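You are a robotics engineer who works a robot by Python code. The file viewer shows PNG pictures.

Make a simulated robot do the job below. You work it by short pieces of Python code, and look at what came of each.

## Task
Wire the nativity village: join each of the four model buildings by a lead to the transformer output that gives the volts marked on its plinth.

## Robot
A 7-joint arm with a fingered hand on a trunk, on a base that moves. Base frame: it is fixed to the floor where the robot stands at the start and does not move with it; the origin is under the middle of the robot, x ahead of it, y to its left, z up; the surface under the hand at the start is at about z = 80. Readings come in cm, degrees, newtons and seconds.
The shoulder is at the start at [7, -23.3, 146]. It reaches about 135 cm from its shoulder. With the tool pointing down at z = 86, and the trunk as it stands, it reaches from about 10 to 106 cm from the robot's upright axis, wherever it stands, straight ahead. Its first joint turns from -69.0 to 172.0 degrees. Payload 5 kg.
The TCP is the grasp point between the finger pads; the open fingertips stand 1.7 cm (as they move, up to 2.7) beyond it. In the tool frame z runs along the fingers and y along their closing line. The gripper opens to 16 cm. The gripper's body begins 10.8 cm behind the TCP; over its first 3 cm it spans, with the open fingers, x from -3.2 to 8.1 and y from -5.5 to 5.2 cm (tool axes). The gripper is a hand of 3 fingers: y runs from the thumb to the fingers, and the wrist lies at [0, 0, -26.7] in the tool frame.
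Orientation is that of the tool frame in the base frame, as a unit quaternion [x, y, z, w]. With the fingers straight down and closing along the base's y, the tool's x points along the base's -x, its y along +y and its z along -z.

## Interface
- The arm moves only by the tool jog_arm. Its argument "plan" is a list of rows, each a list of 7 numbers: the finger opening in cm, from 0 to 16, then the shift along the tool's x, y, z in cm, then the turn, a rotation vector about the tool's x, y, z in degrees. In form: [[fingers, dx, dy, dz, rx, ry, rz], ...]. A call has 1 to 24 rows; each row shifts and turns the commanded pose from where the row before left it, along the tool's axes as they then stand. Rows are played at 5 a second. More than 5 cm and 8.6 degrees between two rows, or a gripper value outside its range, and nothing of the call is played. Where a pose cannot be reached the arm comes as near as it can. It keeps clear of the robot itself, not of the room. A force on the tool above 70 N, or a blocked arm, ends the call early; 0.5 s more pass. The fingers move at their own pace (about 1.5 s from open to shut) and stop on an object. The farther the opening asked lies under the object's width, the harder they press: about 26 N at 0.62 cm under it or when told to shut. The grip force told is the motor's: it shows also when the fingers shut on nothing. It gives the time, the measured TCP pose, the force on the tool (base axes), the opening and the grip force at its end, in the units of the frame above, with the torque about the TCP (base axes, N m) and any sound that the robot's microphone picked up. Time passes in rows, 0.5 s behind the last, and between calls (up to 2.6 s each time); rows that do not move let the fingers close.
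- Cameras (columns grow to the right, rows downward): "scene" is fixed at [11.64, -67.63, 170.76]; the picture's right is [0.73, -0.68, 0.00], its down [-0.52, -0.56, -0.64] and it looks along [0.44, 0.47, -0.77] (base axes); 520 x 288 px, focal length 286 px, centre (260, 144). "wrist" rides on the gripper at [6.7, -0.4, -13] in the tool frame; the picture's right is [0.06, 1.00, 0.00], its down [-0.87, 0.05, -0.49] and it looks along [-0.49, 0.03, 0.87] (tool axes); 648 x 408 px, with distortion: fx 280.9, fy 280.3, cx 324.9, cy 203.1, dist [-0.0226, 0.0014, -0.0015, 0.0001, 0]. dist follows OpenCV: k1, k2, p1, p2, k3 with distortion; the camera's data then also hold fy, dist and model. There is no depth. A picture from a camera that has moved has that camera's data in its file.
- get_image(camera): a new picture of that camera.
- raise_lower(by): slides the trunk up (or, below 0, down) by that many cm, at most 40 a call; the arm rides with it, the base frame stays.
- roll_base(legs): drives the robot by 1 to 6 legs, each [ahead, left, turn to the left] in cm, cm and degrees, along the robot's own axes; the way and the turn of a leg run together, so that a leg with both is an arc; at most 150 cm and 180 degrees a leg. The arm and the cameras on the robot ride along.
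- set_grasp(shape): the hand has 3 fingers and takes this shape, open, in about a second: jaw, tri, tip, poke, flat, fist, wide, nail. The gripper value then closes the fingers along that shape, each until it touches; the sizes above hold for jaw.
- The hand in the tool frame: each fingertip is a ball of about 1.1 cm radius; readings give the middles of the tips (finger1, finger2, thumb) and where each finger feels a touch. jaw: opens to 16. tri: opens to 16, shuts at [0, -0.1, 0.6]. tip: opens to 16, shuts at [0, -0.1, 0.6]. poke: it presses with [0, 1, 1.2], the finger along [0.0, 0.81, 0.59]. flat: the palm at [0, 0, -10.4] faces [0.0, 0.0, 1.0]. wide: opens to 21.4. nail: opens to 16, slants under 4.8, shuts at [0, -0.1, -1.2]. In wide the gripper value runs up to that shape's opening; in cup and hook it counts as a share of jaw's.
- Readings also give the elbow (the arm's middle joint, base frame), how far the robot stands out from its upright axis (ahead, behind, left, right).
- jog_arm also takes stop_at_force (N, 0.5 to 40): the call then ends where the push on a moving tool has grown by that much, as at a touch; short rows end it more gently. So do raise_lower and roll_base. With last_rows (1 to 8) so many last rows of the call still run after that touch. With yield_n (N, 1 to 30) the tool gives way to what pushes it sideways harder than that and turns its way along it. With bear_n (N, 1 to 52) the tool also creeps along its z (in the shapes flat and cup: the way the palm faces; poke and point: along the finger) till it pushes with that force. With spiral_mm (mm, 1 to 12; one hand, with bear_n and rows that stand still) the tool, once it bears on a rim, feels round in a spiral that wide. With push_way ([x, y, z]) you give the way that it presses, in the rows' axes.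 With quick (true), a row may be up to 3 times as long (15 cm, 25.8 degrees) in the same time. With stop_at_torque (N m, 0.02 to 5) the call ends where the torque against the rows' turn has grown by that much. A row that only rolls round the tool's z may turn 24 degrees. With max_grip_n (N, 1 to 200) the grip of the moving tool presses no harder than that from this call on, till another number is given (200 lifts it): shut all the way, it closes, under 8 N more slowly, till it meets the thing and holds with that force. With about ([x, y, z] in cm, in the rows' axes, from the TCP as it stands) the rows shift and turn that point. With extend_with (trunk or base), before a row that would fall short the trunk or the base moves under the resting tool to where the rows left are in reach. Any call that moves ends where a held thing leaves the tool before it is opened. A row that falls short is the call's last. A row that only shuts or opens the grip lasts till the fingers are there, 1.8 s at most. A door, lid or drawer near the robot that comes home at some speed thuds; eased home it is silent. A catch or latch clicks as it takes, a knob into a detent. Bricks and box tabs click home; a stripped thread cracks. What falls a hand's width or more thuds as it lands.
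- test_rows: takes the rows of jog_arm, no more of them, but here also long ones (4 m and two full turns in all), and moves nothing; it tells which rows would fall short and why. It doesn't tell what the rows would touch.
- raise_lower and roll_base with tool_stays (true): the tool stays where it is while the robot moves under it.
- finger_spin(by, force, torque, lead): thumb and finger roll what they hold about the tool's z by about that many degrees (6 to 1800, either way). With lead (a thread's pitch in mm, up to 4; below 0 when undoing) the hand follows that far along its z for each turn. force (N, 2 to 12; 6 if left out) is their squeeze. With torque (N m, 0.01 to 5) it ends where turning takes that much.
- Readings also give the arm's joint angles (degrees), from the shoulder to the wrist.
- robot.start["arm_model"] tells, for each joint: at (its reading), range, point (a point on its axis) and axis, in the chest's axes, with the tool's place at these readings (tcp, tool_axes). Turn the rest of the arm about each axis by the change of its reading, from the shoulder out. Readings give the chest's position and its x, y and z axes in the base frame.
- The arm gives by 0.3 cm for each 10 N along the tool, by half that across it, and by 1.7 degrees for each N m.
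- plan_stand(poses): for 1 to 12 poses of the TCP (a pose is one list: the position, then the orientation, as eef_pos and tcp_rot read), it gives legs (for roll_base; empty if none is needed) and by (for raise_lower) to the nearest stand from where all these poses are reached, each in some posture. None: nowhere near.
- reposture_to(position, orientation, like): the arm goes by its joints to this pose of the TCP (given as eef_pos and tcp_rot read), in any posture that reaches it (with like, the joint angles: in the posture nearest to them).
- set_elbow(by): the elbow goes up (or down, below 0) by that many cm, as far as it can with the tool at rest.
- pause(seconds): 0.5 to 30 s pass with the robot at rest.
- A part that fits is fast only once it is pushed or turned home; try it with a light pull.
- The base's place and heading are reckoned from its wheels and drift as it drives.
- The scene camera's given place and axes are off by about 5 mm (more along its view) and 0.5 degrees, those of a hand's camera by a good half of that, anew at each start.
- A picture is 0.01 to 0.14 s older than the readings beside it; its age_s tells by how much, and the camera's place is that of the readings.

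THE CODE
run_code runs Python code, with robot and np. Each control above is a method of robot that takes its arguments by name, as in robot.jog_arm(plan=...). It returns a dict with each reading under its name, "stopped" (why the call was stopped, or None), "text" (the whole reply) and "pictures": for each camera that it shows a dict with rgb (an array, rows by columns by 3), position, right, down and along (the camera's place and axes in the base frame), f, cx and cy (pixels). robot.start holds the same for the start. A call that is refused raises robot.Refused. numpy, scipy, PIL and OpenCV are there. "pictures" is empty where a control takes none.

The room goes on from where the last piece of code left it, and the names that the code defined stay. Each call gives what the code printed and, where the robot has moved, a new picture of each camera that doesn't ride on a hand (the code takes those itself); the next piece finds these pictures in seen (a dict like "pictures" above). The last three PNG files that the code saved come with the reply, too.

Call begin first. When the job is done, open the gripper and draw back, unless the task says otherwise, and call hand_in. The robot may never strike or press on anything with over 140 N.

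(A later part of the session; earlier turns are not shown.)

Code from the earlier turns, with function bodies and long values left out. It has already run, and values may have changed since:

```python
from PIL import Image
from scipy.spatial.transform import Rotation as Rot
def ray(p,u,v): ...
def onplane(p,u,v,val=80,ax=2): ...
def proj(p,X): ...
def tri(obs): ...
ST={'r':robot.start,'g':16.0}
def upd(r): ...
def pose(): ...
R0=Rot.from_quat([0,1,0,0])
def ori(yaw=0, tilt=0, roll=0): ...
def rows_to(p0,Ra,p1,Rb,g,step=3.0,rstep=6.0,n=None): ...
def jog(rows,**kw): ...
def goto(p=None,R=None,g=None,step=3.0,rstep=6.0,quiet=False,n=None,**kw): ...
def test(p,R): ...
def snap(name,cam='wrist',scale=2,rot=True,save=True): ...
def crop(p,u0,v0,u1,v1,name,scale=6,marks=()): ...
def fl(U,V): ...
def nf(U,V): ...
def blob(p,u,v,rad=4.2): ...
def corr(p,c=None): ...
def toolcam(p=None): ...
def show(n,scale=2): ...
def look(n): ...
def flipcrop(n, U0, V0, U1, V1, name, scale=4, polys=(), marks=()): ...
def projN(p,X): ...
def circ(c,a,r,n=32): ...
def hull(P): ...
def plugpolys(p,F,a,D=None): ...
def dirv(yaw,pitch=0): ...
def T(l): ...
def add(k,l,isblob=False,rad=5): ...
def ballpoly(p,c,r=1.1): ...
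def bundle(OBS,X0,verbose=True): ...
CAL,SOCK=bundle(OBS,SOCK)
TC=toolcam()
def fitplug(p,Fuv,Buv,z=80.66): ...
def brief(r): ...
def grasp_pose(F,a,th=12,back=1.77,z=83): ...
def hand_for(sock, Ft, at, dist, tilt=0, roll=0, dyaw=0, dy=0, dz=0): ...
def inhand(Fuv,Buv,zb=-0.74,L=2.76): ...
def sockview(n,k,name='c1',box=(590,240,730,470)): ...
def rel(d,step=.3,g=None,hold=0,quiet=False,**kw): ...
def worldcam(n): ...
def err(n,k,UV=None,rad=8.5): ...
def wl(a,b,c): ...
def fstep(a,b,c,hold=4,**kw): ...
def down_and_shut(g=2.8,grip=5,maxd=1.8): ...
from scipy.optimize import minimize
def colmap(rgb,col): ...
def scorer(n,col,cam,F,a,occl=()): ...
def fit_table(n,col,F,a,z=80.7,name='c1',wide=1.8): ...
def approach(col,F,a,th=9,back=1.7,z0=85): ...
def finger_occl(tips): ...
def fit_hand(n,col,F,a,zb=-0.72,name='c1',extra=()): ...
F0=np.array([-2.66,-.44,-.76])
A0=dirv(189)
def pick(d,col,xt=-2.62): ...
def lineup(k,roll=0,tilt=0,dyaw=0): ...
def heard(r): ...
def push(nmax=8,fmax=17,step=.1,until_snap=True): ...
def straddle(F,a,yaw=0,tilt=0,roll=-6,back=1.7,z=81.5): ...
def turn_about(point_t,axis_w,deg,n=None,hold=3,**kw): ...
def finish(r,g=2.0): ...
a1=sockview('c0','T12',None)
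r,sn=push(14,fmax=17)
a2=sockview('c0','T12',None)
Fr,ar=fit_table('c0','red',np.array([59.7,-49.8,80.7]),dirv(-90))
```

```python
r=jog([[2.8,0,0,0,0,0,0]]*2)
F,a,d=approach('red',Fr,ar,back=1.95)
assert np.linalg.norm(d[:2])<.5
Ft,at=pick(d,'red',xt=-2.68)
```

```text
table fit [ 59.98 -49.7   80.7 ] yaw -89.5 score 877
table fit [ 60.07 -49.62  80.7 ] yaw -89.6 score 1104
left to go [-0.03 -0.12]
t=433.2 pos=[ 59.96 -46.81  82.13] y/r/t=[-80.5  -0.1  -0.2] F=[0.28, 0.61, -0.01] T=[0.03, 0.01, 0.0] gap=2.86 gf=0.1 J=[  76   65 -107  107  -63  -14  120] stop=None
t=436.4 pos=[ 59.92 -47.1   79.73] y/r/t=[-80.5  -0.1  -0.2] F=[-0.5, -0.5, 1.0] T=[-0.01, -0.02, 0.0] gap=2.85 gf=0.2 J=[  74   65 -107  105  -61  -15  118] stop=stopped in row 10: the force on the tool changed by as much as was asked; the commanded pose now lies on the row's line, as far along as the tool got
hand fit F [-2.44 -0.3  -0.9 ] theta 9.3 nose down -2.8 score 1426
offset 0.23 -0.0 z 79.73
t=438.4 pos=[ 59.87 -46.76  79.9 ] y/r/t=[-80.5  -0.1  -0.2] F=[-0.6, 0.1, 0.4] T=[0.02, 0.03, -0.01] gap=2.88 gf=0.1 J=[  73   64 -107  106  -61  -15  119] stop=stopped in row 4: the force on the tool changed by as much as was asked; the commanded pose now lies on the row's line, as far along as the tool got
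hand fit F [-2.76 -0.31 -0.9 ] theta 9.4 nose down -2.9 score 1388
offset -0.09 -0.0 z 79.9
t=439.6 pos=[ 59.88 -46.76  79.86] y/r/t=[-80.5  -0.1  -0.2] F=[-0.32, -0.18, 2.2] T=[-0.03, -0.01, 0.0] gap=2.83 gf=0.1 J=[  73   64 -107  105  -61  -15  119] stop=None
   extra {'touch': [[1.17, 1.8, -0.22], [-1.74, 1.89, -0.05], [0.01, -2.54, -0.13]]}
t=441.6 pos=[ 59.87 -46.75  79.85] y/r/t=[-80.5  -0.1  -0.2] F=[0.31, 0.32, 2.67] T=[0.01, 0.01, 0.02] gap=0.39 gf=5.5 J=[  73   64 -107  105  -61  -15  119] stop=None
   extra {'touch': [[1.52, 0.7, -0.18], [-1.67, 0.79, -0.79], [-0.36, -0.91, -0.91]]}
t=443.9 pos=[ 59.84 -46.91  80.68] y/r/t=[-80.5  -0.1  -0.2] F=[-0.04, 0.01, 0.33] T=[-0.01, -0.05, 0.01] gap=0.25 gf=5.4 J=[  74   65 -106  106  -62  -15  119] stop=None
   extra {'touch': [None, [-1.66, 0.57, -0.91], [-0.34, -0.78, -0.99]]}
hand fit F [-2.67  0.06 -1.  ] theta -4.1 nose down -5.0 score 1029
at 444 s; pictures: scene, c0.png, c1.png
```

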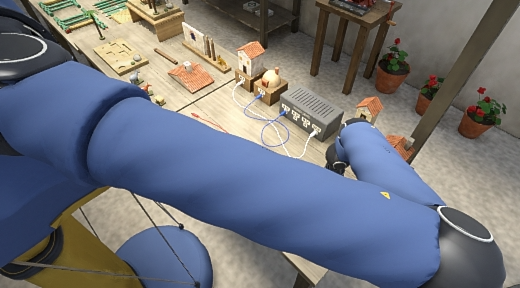

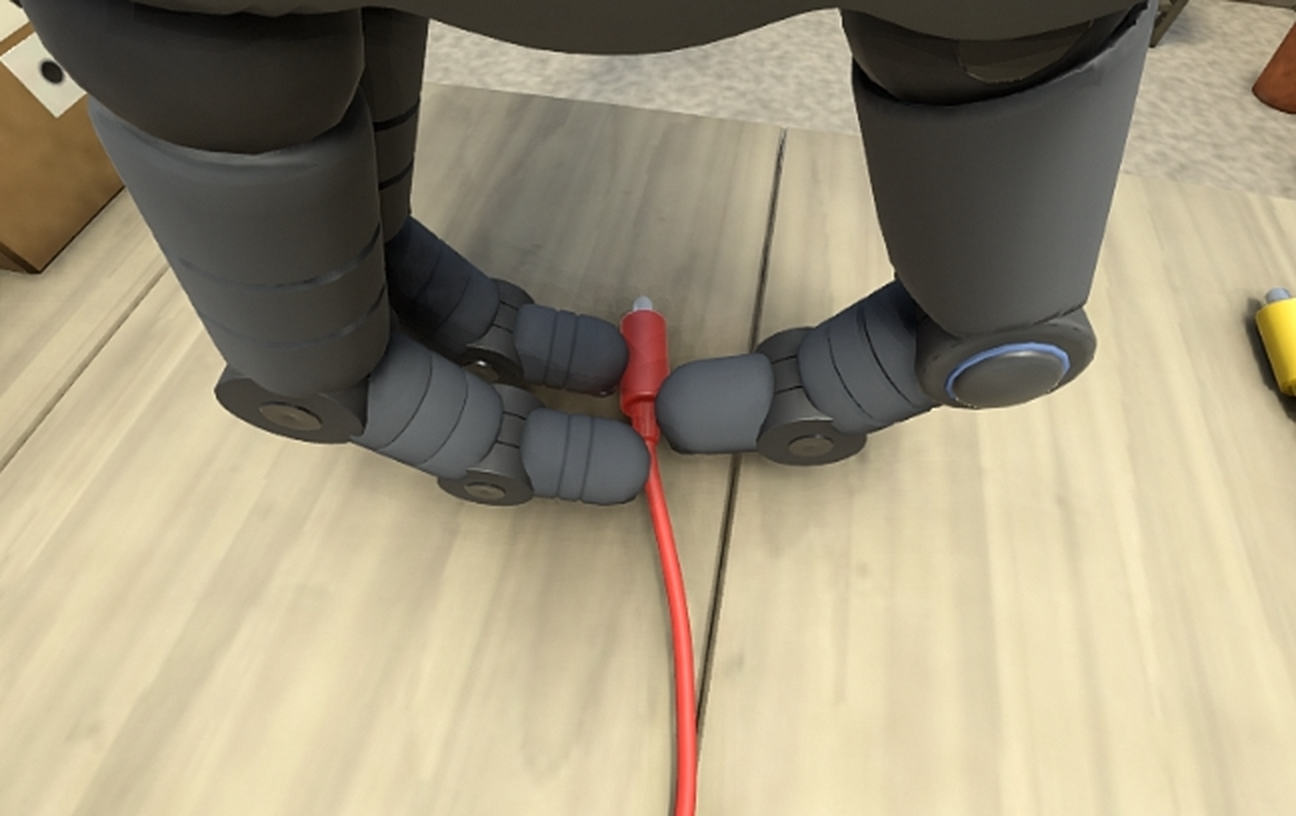

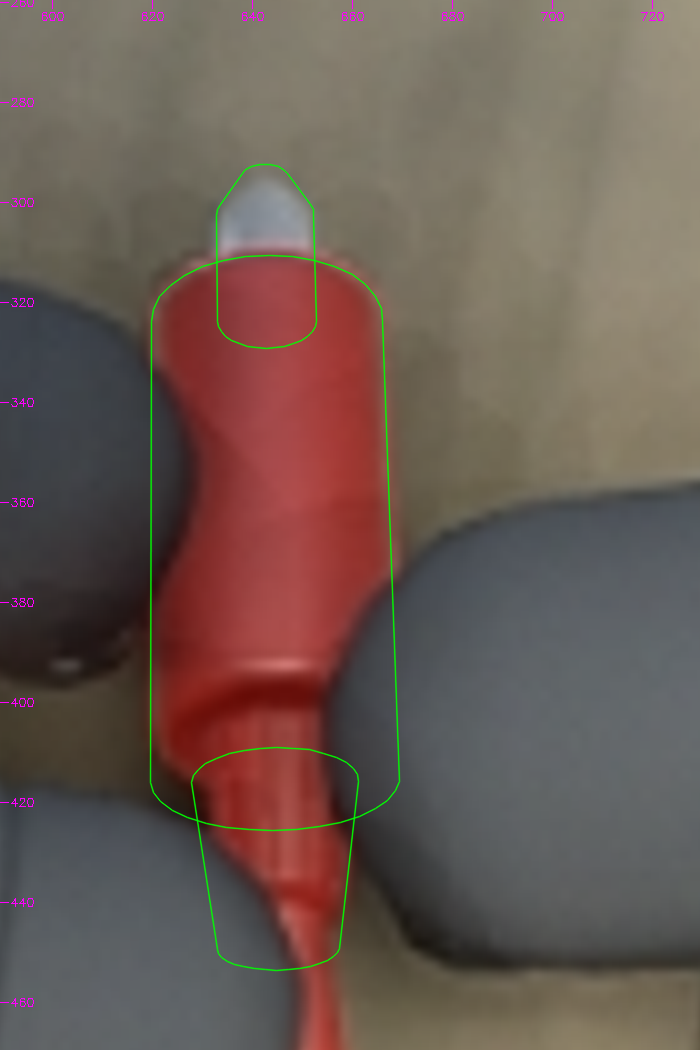

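```python
def fit_flat(n,col,z=-.76):
    sc=scorer(n,col,TC,np.array([-2.62,-.25,z]),dirv(189),finger_occl(ST['r']['fingertips']))
    def un(x): aa=dirv(189+x[2]*20); return np.array([-1.25+x[0],-.05+x[1],z])+aa*1.38,aa
    x=np.zeros(3)
    for sz in (.25,.08):
        s=minimize(lambda x:-sc(*un(x)),x,method='Nelder-Mead',options=dict(initial_simplex=x+np.vstack([np.zeros(3),np.eye(3)*sz]),xatol=.004,fatol=.05)); x=s.x
    F,a=un(x); print('flat fit F',F,'theta',round(9+x[2]*20,1),'score',round(-s.fun)); return F,a
def pick(d,col,xt=-2.60):
    rel([d[0],d[1],-1.1],step=.6,quiet=True)
    for it in range(4):
        r=jog([[2.8,0,0,.15,0,0,0]]*14,stop_at_force=2.5); brief(r)
        snap('c0',save=False)
        F,a=fit_flat('c0',col)
        dx=F[0]-xt; dy=(F-a*1.38)[1]+.08
        if abs(dx)<.07 and abs(dy)<.3: break
        if abs(dx)>.8 or abs(dy)>.8: raise Exception('odd')
        if it<3: jog([[2.8,0,0,-.35,0,0,0],[2.8,float(dx)*.8,float(dy),0,0,0,0],[2.8,0,0,0,0,0,0]])
    assert r['eef_pos'][2]<80.15
    r=jog([[2.8,0,0,0,0,0,0]]*3,bear_n=3); brief(r)
    r=jog([[0,0,0,0,0,0,0]]*8,bear_n=3,max_grip_n=5); brief(r)
    r=jog([[0,0,0,-.5,0,0,0]]*2+[[0,0,0,0,0,0,0]]*2)
    r=jog([[0,0,0,0,0,0,0]]*6,max_grip_n=12); brief(r)
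    look('c0')
    return fit_hand('c0',col,F0,A0,zb=-.76)
r=jog([[0,0,0,.15,0,0,0]]*10,stop_at_force=2); brief(r)
r=jog([[2.8,0,0,0,0,0,0]]*4)
rel([0,0,2.5],step=.8,hold=3)
snap('c0',save=False)
fit_flat('b6','blue')
t,R=pose()
Fr,ar=fit_table('c0','red',np.array([60.4,-49.6,80.7]),dirv(-78))
F,a,d=approach('red',Fr,ar,back=1.9,z0=83)
```

```text
t=446.0 pos=[ 59.92 -46.82  79.94] y/r/t=[-80.5  -0.1  -0.2] F=[0.5, 0.6, 0.0] T=[-0.03, 0.03, 0.01] gap=0.21 gf=7.7 J=[  73   64 -106  106  -61  -15  119] stop=stopped in row 8: the force on the tool changed by as much as was asked; the commanded pose now lies on the row's line, as far along as the tool got
   extra {'touch': [[0.81, -0.04, -0.93], [-1.6, 0.46, -1.0], [-0.4, -0.65, -1.0]]}
t=449.2 pos=[ 59.85 -46.67  82.42] y/r/t=[-80.5  -0.1  -0.2] F=[-0.21, 0.14, 0.01] T=[0.01, -0.03, -0.02] gap=2.85 gf=0.0 J=[  74   66 -105  107  -64  -15  120] stop=None
flat fit F [-2.61 -0.16 -0.76] theta 8.5 score 1361
table fit [ 60.46 -49.5   80.7 ] yaw -75.3 score 1074
table fit [ 60.35 -49.66  80.7 ] yaw -75.4 score 1038
table fit [ 60.47 -49.64  80.7 ] yaw -75.4 score 1134
left to go [0.07 0.06]
t=451.9 pos=[ 59.62 -47.17  81.93] y/r/t=[-66.3   0.   -0.2] F=[0.14, 0.02, 0.22] T=[0.01, 0.0, -0.03] gap=2.85 gf=0.1 J=[  74   66 -105  107  -63  -15  105] stop=None
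at 452 s; pictures: scene, c0.png, c1.png
```

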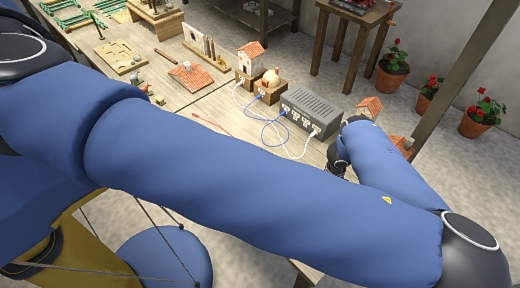

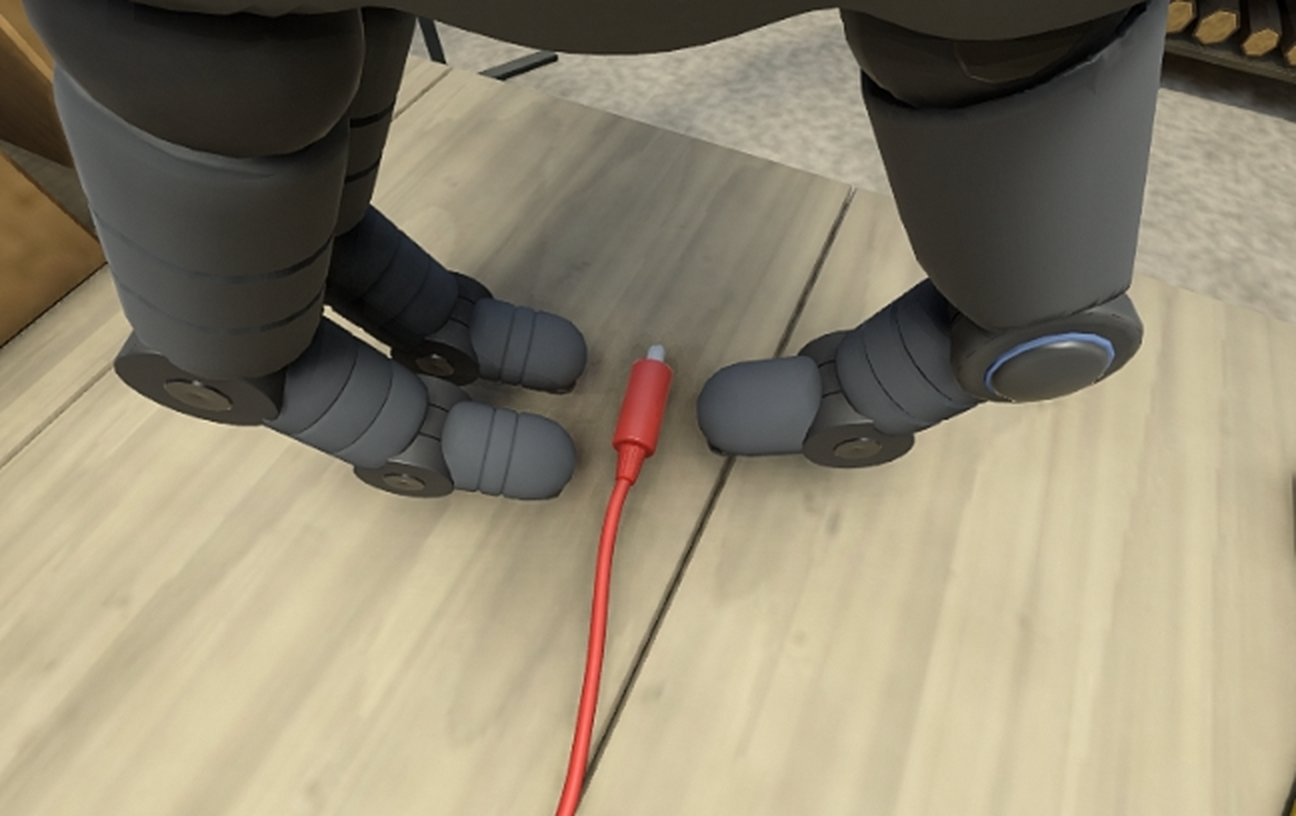

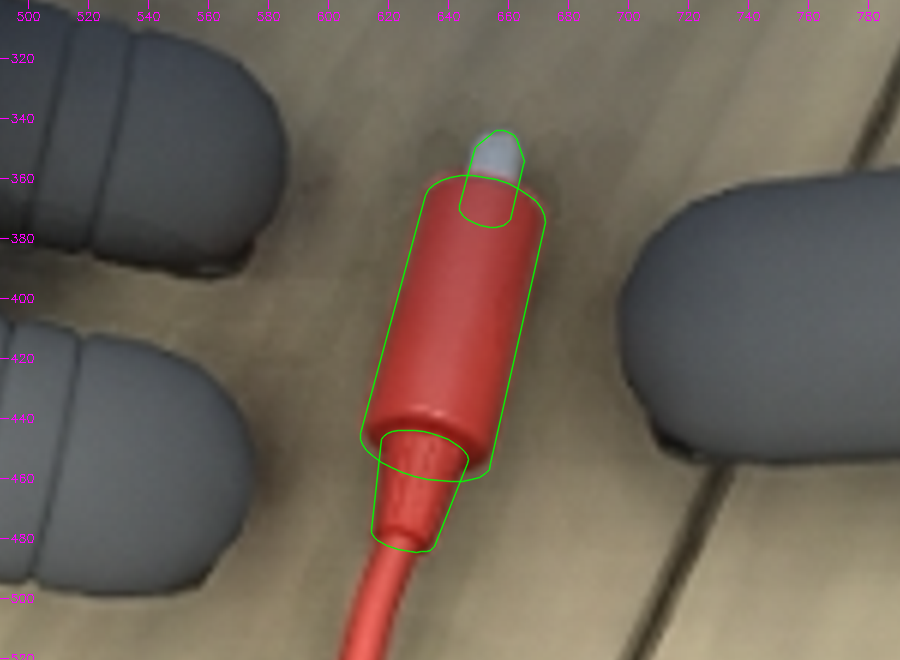

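```python
Ft,at=pick(d,'red',xt=-2.54)
```

```text
t=455.2 pos=[ 59.68 -47.08  79.88] y/r/t=[-66.3   0.   -0.2] F=[0.1, -0.3, 1.8] T=[0.02, -0.03, 0.0] gap=2.83 gf=0.0 J=[  74   65 -108  106  -61  -15  105] stop=stopped in row 10: the force on the tool changed by as much as was asked; the commanded pose now lies on the row's line, as far along as the tool got
   extra {'touch': [None, [-1.63, 1.79, -0.12], None]}
flat fit F [-2.72 -0.38 -0.76] theta 9.0 score 1391
t=457.4 pos=[ 59.77 -47.16  79.89] y/r/t=[-66.3   0.2  -0.1] F=[1.4, -0.7, 0.9] T=[0.0, -0.04, 0.0] gap=2.85 gf=0.1 J=[  74   65 -107  106  -61  -15  104] stop=stopped in row 5: the force on the tool changed by as much as was asked; the commanded pose now lies on the row's line, as far along as the tool got
   extra {'touch': [None, [-1.75, 1.78, -0.07], None]}
flat fit F [-2.53 -0.32 -0.76] theta 8.8 score 1412
t=458.6 pos=[ 59.62 -47.19  79.76] y/r/t=[-66.3   0.   -0.2] F=[0.46, 0.26, 2.12] T=[0.0, -0.02, -0.01] gap=2.89 gf=0.0 J=[  74   65 -107  106  -61  -15  104] stop=None
   extra {'touch': [[1.32, 1.94, -0.13], None, [0.0, -2.62, -0.21]]}
t=460.6 pos=[ 59.63 -47.17  79.76] y/r/t=[-66.3   0.   -0.2] F=[0.76, 0.28, 2.94] T=[-0.02, -0.01, 0.0] gap=0.53 gf=4.2 J=[  74   65 -107  106  -61  -15  104] stop=None
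   extra {'touch': [[1.3, 0.32, -0.55], [-1.69, 0.67, -1.03], [-0.1, -0.78, -0.96]]}
t=462.9 pos=[ 59.61 -47.22  80.65] y/r/t=[-66.3   0.   -0.2] F=[-0.16, 0.13, -0.24] T=[-0.02, 0.04, -0.04] gap=0.39 gf=8.5 J=[  74   65 -107  106  -62  -15  105] stop=None
   extra {'touch': [[1.04, 0.01, -0.89], [-1.63, 0.62, -0.99], [-0.04, -0.8, -0.99]]}
hand fit F [-2.13  0.08 -1.48] theta -5.2 nose down -15.2 score 1099
at 463 s; pictures: scene, c0.png, c1.png
```

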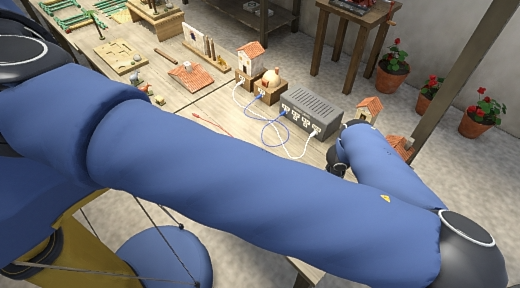

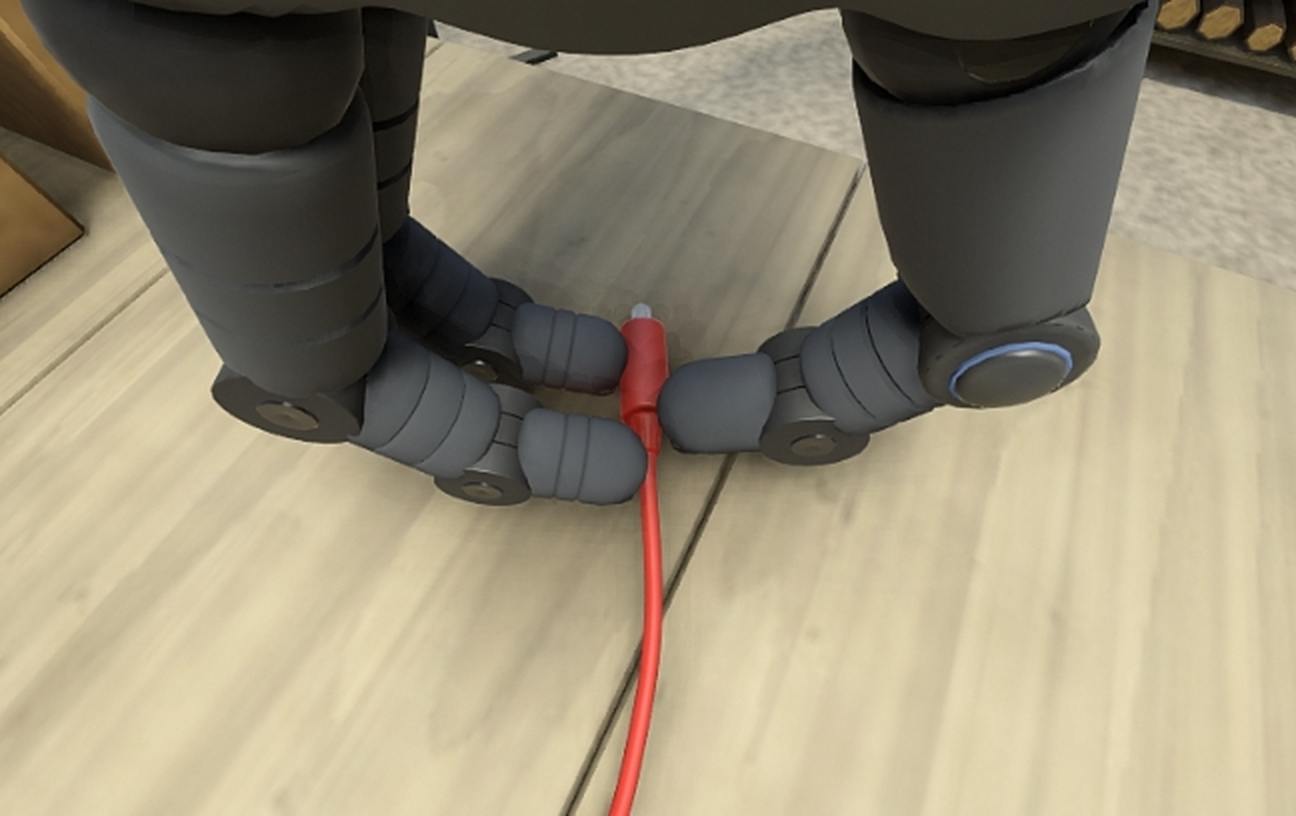

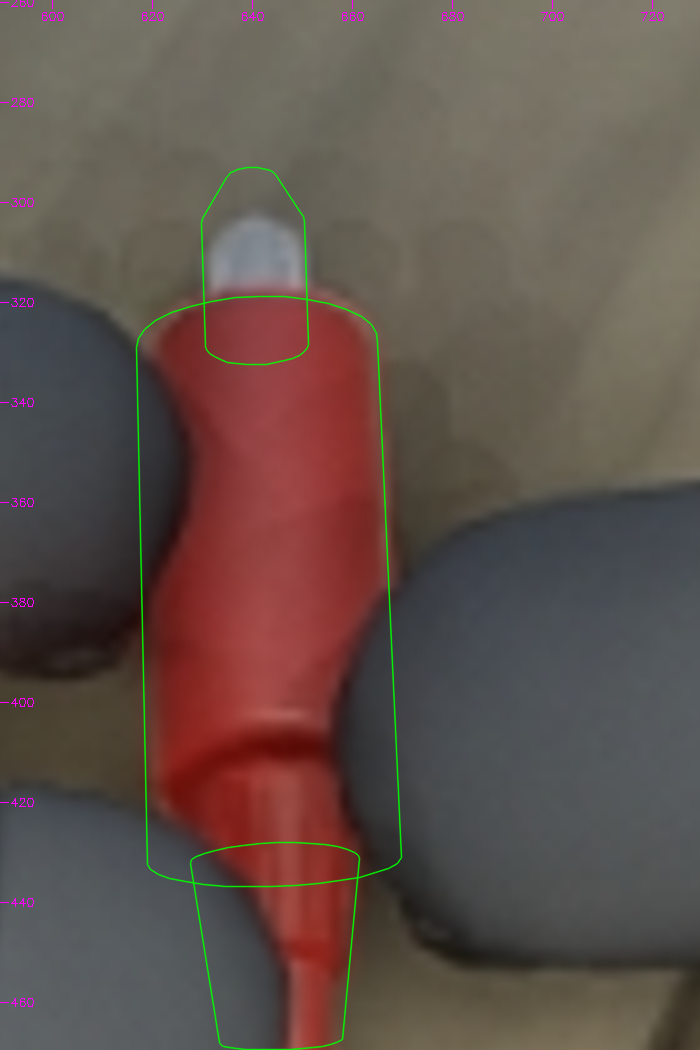

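```python
GT=0.0
def grasp_pose(F,a,th=12,back=1.77,z=83):
    yaw=np.degrees(np.arctan2(a[1],a[0]))+th; R=ori(yaw,0)*Rot.from_euler('y',-GT,degrees=True)
    G=F-a*back; p=G-R.apply([-0.75,0,0]); p[2]=z
    return p,R
GT=0.9
print((grasp_pose(F,a)[1]*R0.inv()).as_euler('ZXY',degrees=True))
r=jog([[0,0,0,.15,0,0,0]]*10,stop_at_force=2); brief(r)
r=jog([[2.8,0,0,0,0,0,0]]*4)
rel([0,0,2.5],step=.8,hold=3)
snap('c0',save=False)
Fr,ar=fit_table('c0','red',np.array([60.8,-49.5,80.7]),dirv(-62))
F,a,d=approach('red',Fr,ar,th=13,back=1.85,z0=83)
```

```text
[-63.36  -0.    -0.9 ]
t=465.0 pos=[ 59.55 -47.18  79.87] y/r/t=[-66.3   0.   -0.2] F=[-0.1, -0.2, 0.7] T=[0.04, -0.01, 0.01] gap=0.38 gf=9.2 J=[  74   65 -107  106  -61  -15  104] stop=stopped in row 8: the force on the tool changed by as much as was asked; the commanded pose now lies on the row's line, as far along as the tool got
   extra {'touch': [[1.07, -0.04, -0.85], [-1.54, 0.53, -1.04], [-0.15, -0.82, -1.05]]}
t=468.3 pos=[ 59.56 -47.25  82.41] y/r/t=[-66.3   0.   -0.2] F=[-0.16, -0.18, 0.17] T=[-0.04, -0.01, -0.01] gap=2.78 gf=0.1 J=[  75   66 -106  108  -64  -14  105] stop=None
table fit [ 60.7  -49.55  80.7 ] yaw -62.9 score 1099
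table fit [ 60.64 -49.55  80.7 ] yaw -63.1 score 1042
table fit [ 60.69 -49.42  80.7 ] yaw -63.1 score 1167
left to go [-0.06  0.1 ]
t=471.1 pos=[ 59.43 -47.29  81.77] y/r/t=[-50.1  -0.4   1.2] F=[0.25, 0.49, -0.1] T=[0.0, 0.04, 0.04] gap=2.78 gf=0.0 J=[  76   66 -108  108  -63  -16   90] stop=None
at 471 s; pictures: scene, c0.png, c1.png
```

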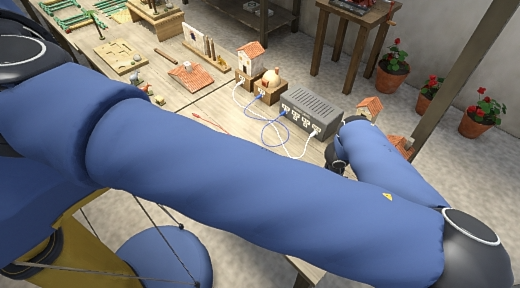

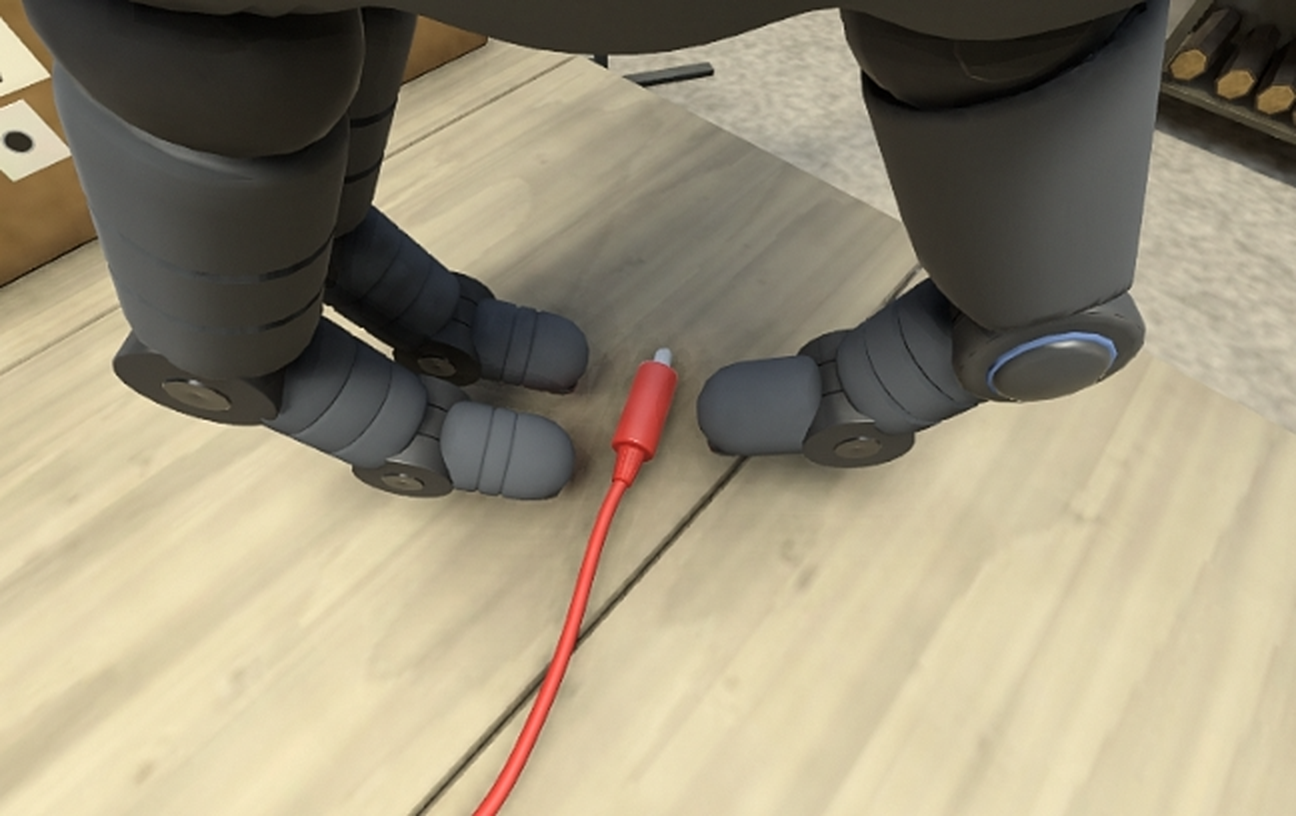

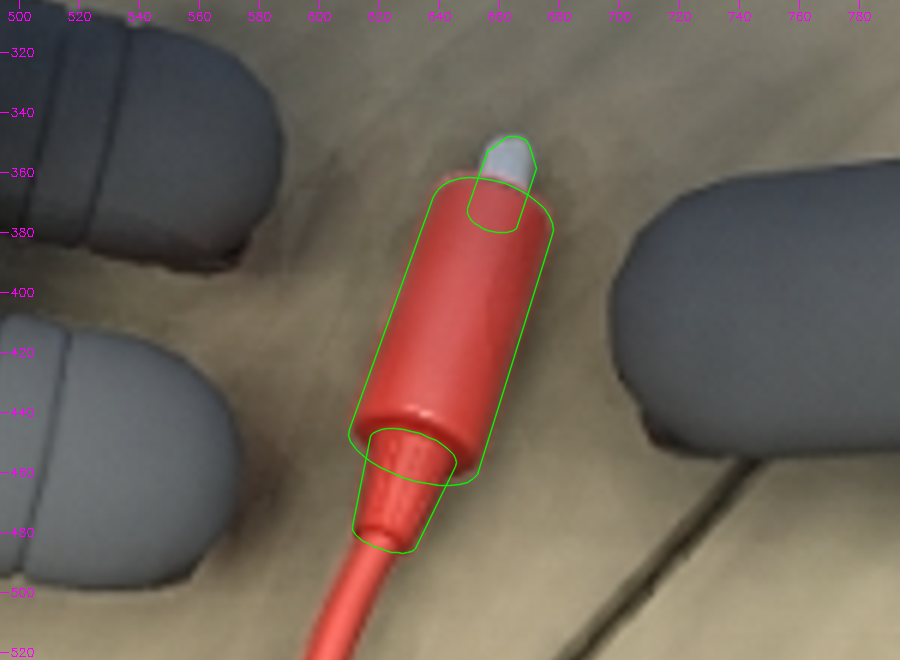

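```python
Ft,at=pick(d,'red',xt=-2.55); print(ST['r']['fingertips'])
```

```text
t=474.0 pos=[ 59.41 -47.34  79.86] y/r/t=[-50.1  -0.4   1.2] F=[0.1, 0.0, 0.3] T=[0.04, -0.02, -0.01] gap=2.83 gf=0.0 J=[  74   65 -108  107  -61  -17   89] stop=stopped in row 8: the force on the tool changed by as much as was asked; the commanded pose now lies on the row's line, as far along as the tool got
   extra {'touch': [[2.12, 1.81, -0.17], None, None]}
flat fit F [-2.51 -0.39 -0.76] theta 13.3 score 1409
t=474.7 pos=[ 59.38 -47.22  79.8 ] y/r/t=[-50.1  -0.3   1.2] F=[-0.19, 0.06, 2.12] T=[0.07, -0.03, 0.02] gap=2.84 gf=0.0 J=[  74   65 -108  107  -61  -17   89] stop=None
   extra {'touch': [[2.05, 1.84, -0.09], [-0.9, 1.9, -0.17], [-0.02, -2.62, -0.16]]}
t=476.8 pos=[ 59.39 -47.3   79.96] y/r/t=[-50.1  -0.4   1.1] F=[0.78, 0.64, 3.81] T=[0.08, 0.03, -0.02] gap=0.41 gf=4.7 J=[  74   65 -108  107  -61  -17   89] stop=None
   extra {'touch': [[1.48, 0.65, -0.19], [-1.56, 0.43, -0.9], [-0.02, -0.99, -0.67]]}
t=479.1 pos=[ 59.4  -47.23  80.75] y/r/t=[-49.9  -0.4   1.2] F=[0.01, 0.11, 0.19] T=[-0.03, 0.02, 0.02] gap=0.24 gf=8.2 J=[  75   65 -107  107  -62  -17   89] stop=None
   extra {'touch': [[0.91, 0.06, -0.9], [-1.54, 0.32, -0.8], [-0.06, -0.81, -0.89]]}
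hand fit F [-2.3  -0.22 -1.35] theta 1.3 nose down -12.4 score 1108
[[1.51, 0.76, -1.11], [-1.41, 1.15, -1.02], [-0.07, -1.71, -1.32]]
at 480 s; pictures: scene, c0.png, c1.png
```

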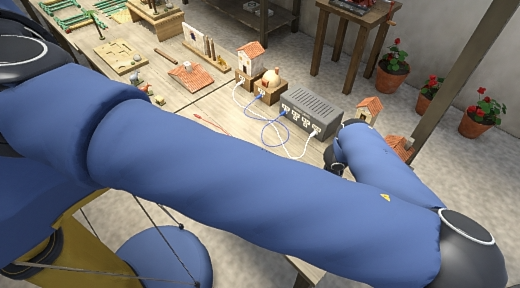

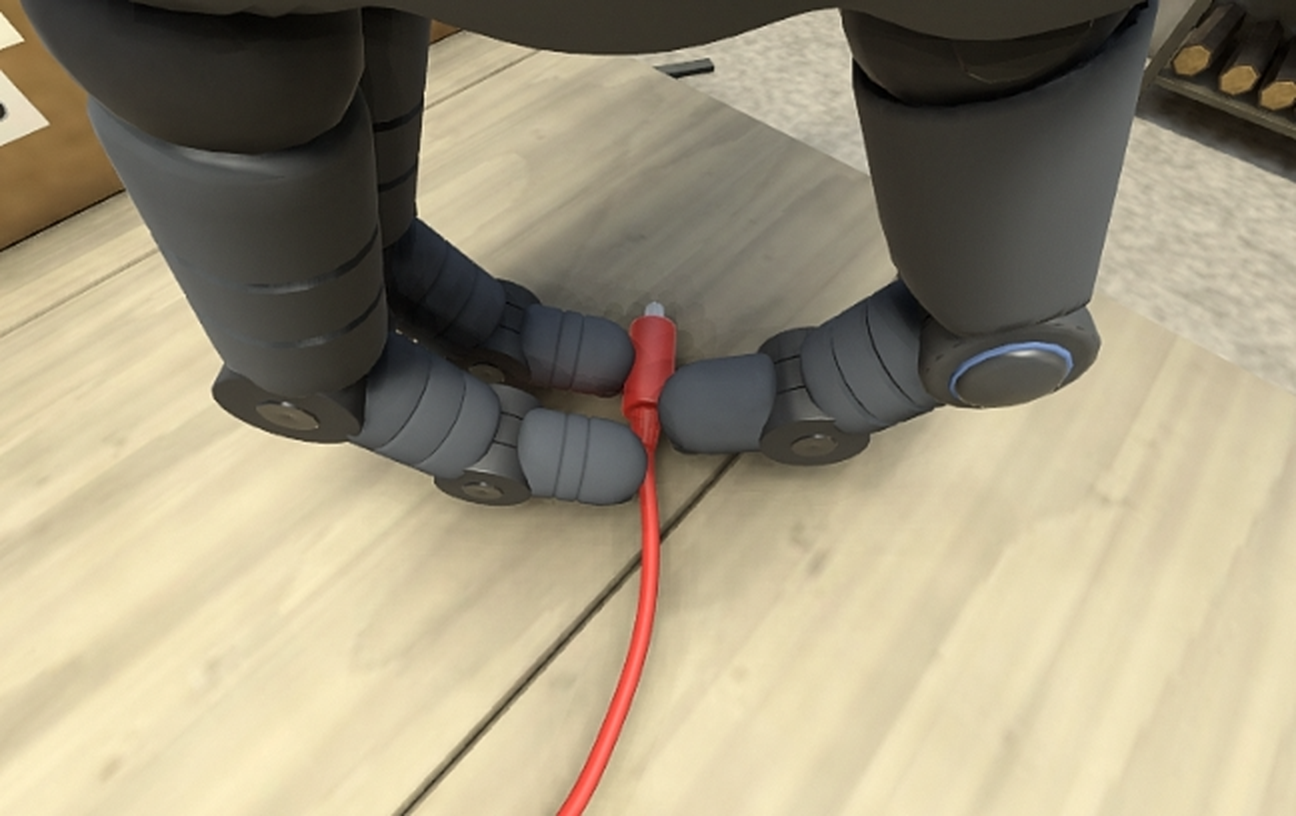

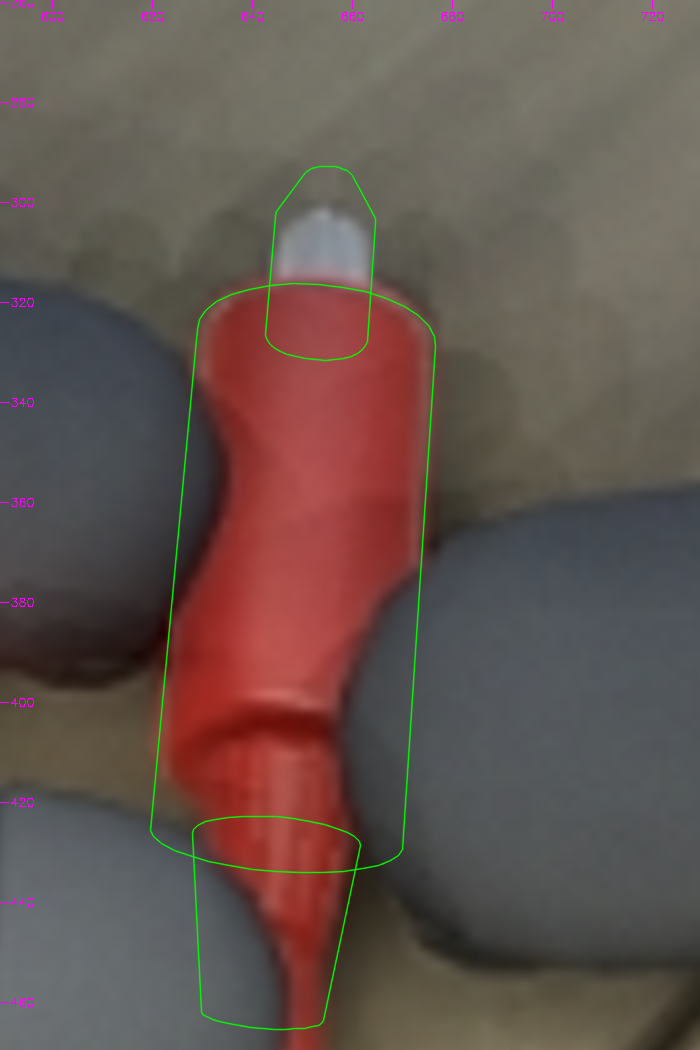

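```python
r=jog([[0,0,0,0,0,0,0]]*10,max_grip_n=18); brief(r); print(r['fingertips'])
r=jog([[0,0,0,-.3,0,0,0]]*3+[[0,0,0,0,0,0,0]]*8); brief(r); print(r['fingertips'])
look('c0')
Ft,at=inhand((653,328),(646,412),-0.76)
flipcrop('c0',590,260,730,470,'c1',5,polys=plugpolys(TC,Ft,at));
```

```text
t=485.1 pos=[ 59.4  -47.23  80.73] y/r/t=[-50.2  -0.4   1.2] F=[-0.25, -0.14, -0.13] T=[0.0, 0.03, -0.01] gap=0.17 gf=12.6 J=[  74   65 -107  107  -62  -17   89] stop=None
   extra {'touch': [[0.9, 0.16, -0.86], [-1.48, 0.43, -0.91], [-0.16, -0.78, -1.03]]}
[[1.51, 0.76, -1.11], [-1.41, 1.15, -1.02], [-0.03, -1.6, -1.35]]
t=487.7 pos=[ 59.41 -47.26  81.64] y/r/t=[-50.2  -0.4   1.2] F=[0.11, 0.38, -0.65] T=[0.02, 0.03, -0.05] gap=0.17 gf=12.7 J=[  75   66 -107  108  -63  -16   90] stop=None
   extra {'touch': [[0.86, 0.03, -0.85], [-1.55, 0.36, -0.83], [-0.18, -0.8, -1.0]]}
[[1.51, 0.76, -1.11], [-1.41, 1.15, -1.02], [-0.03, -1.6, -1.35]]
inhand F [-2.8  -0.21 -0.66] theta 0.9 nose down 2.0
at 489 s; pictures: scene, c0.png, c1.png
```

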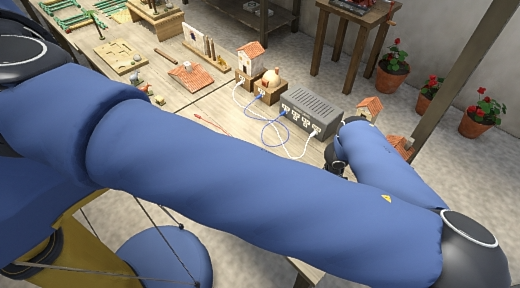

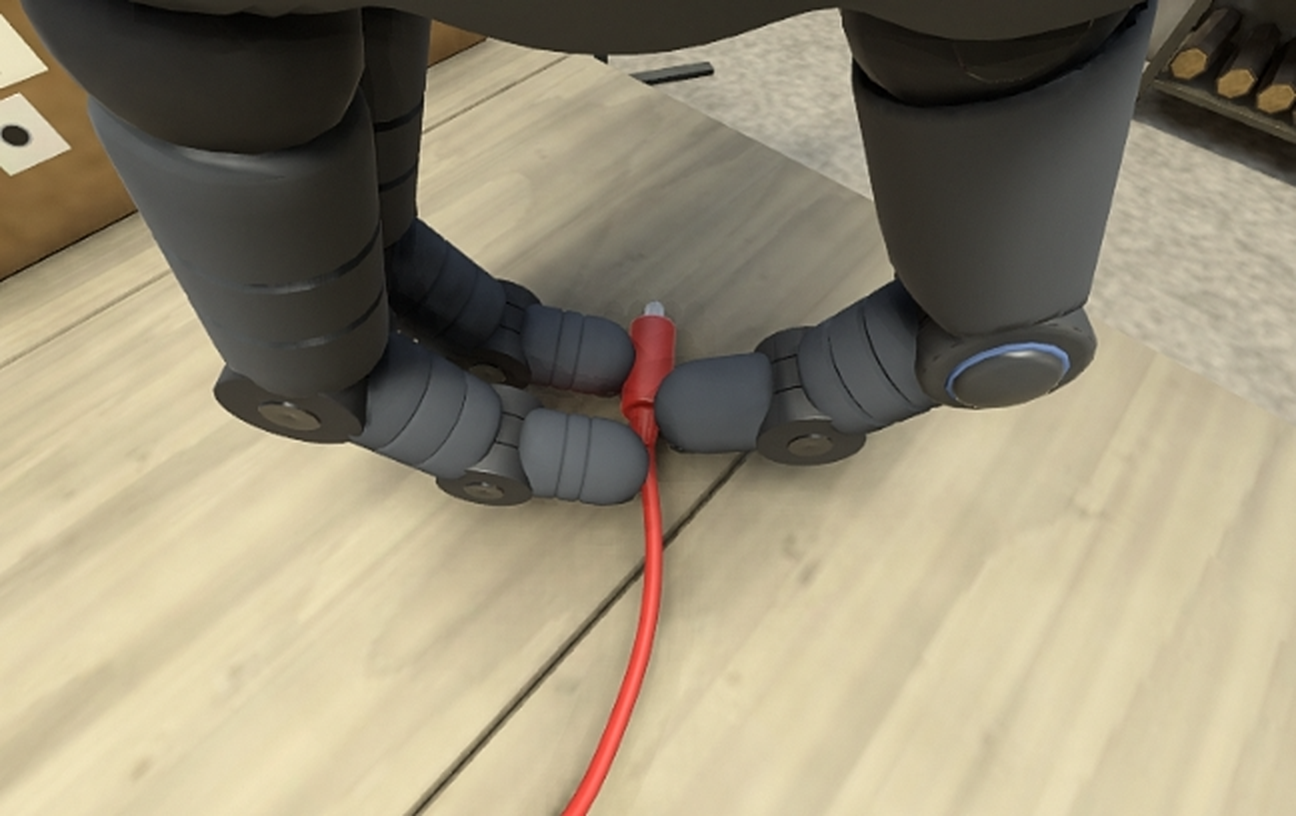

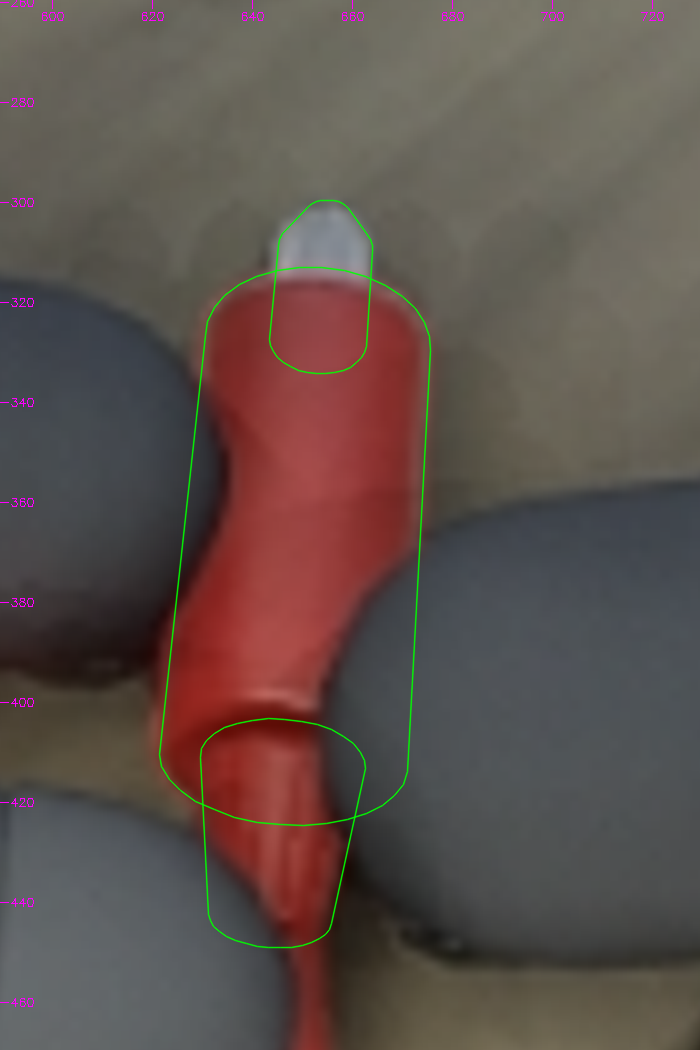

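```python
Ft,at=inhand((653,328.5),(645,411.5),-0.76)
p0,Rc=pose()
goto(p0+[0,0,2.5],Rc,g=0,step=.8,quiet=True)
goto([65,-43,84.3],ori(-10,0),step=1,rstep=4,quiet=True)
p1,R1=hand_for(SOCK['W'],Ft,at,4.5,tilt=0,roll=6)
goto(p1+[0,0,.3],R1,step=1,rstep=4)
r=jog([[0,0,0,0,0,0,0]]*3); brief(r)
look('c0')
sockview('c0','W',box=(590,260,730,470));
```

```text
inhand F [-2.81 -0.21 -0.63] theta 1.4 nose down 2.8
t=495.3 pos=[ 72.83 -40.13  83.37] y/r/t=[2.3 6.  3.1] F=[0.4, 0.0, -0.5] T=[0.03, 0.0, 0.0] gap=0.03 gf=14.0 J=[  80   56 -107   96  -59   -6   37] stop=None
   extra {'touch': [[0.76, -0.06, -0.62], [-1.53, 0.53, -0.08], [-0.46, -0.76, -0.2]]}
t=496.2 pos=[ 72.86 -40.14  83.38] y/r/t=[2.2 6.  3.1] F=[-0.25, 0.12, 0.01] T=[0.03, 0.01, -0.01] gap=0.03 gf=13.6 J=[  80   56 -107   96  -59   -6   37] stop=None
   extra {'touch': [[0.79, -0.05, -0.61], [-1.5, 0.57, -0.06], [-0.51, -0.81, -0.16]]}
at 497 s; pictures: scene, c0.png, c1.png
```

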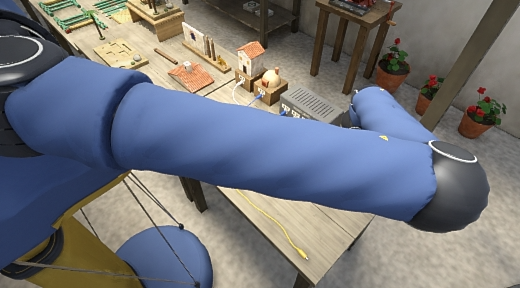

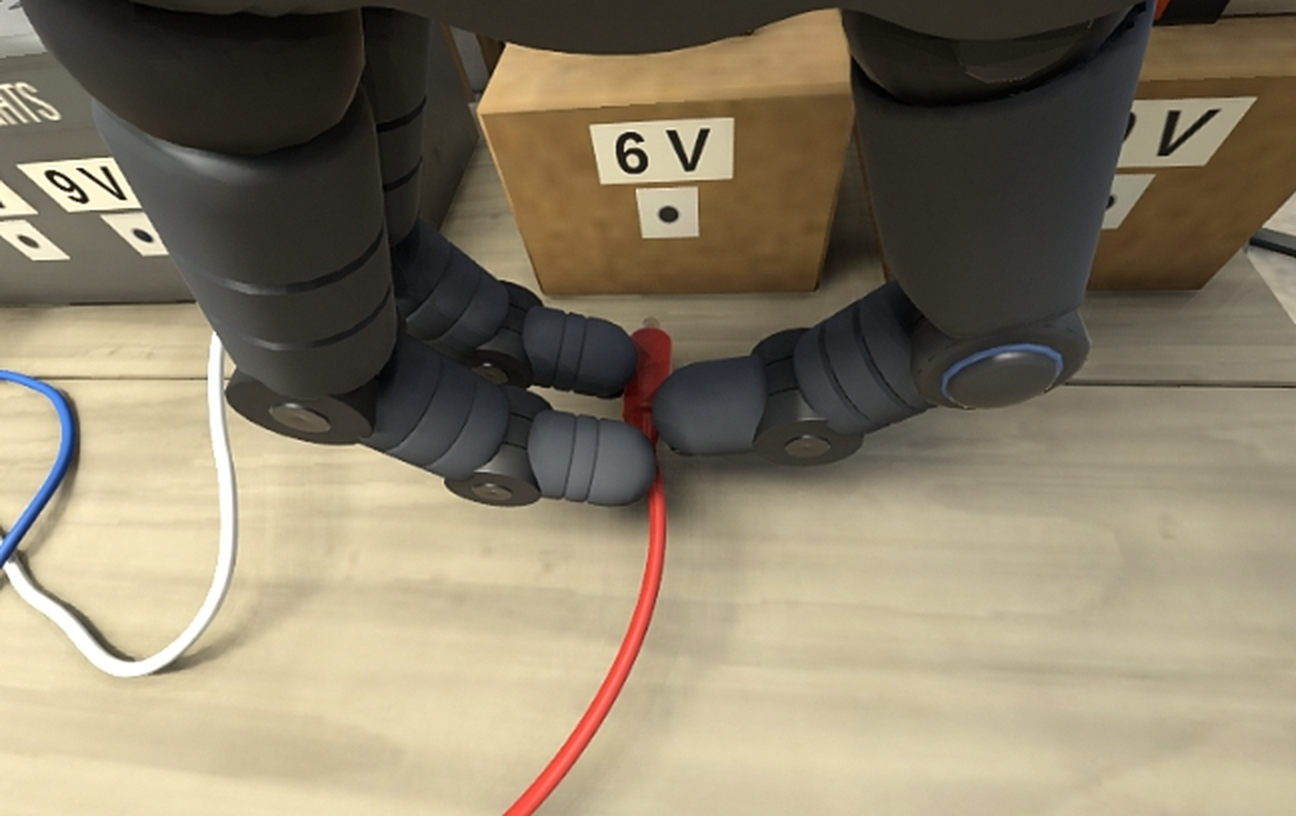

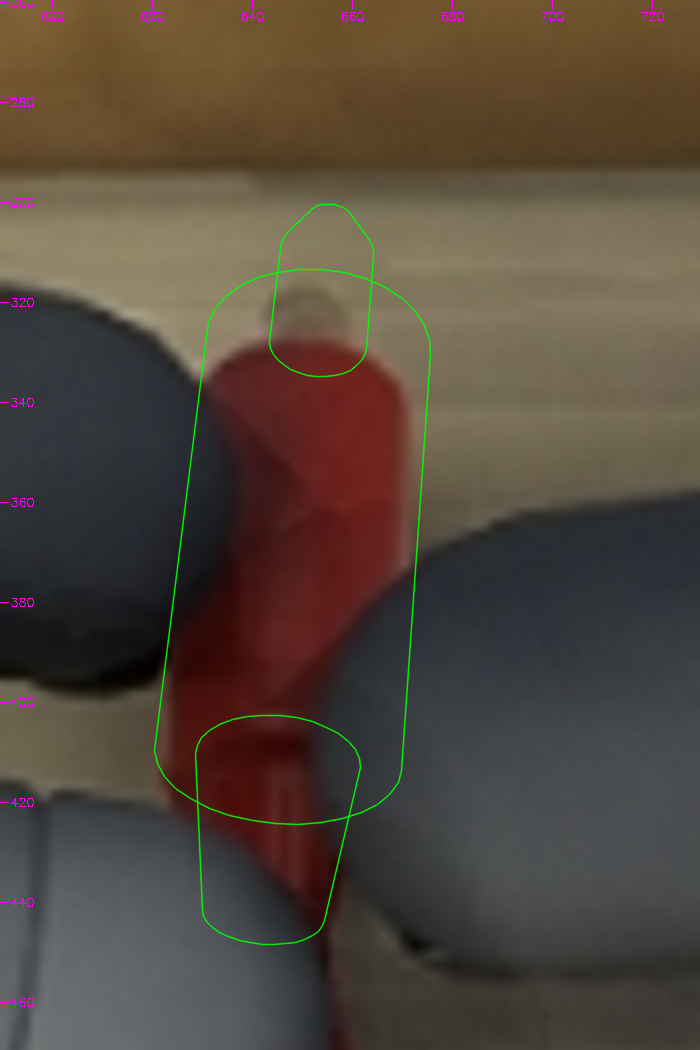

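```python
p0,Rc=pose()
goto([p0[0]-.5,p0[1],81.3],ori(2.2,0,0),step=.4,rstep=1.5,quiet=True)
r=jog([[0,0,0,.12,0,0,0]]*12,stop_at_force=2); brief(r)
r=jog([[2.8,0,0,0,0,0,0]]*4)
rel([0,0,2.5],step=.8,hold=5)
look('c0')
Fr,ar=fit_table('c0','red',np.array([75.1,-40.3,80.7]),dirv(0))
```

```text
t=501.4 pos=[ 72.39 -40.1   80.63] y/r/t=[ 2.5 -0.2 -0. ] F=[-1.4, -0.7, -0.1] T=[-0.02, 0.01, 0.0] gap=0.03 gf=14.4 J=[  79   51 -109   94  -63   -9   39] stop=stopped in row 9: the force on the tool changed by as much as was asked; the commanded pose now lies on the row's line, as far along as the tool got
   extra {'touch': [[0.82, -0.02, -0.45], [-1.55, 0.44, -0.21], [-0.55, -0.81, -0.28]]}
t=505.0 pos=[ 72.49 -40.03  83.2 ] y/r/t=[ 2.5 -0.2 -0. ] F=[-0.08, 0.14, -0.06] T=[0.0, -0.02, -0.05] gap=2.73 gf=0.1 J=[  80   52 -108   95  -65   -9   40] stop=None
table fit [ 75.41 -40.67  80.7 ] yaw 4.0 score 998
at 505 s; pictures: scene, c0.png, c1.png
```

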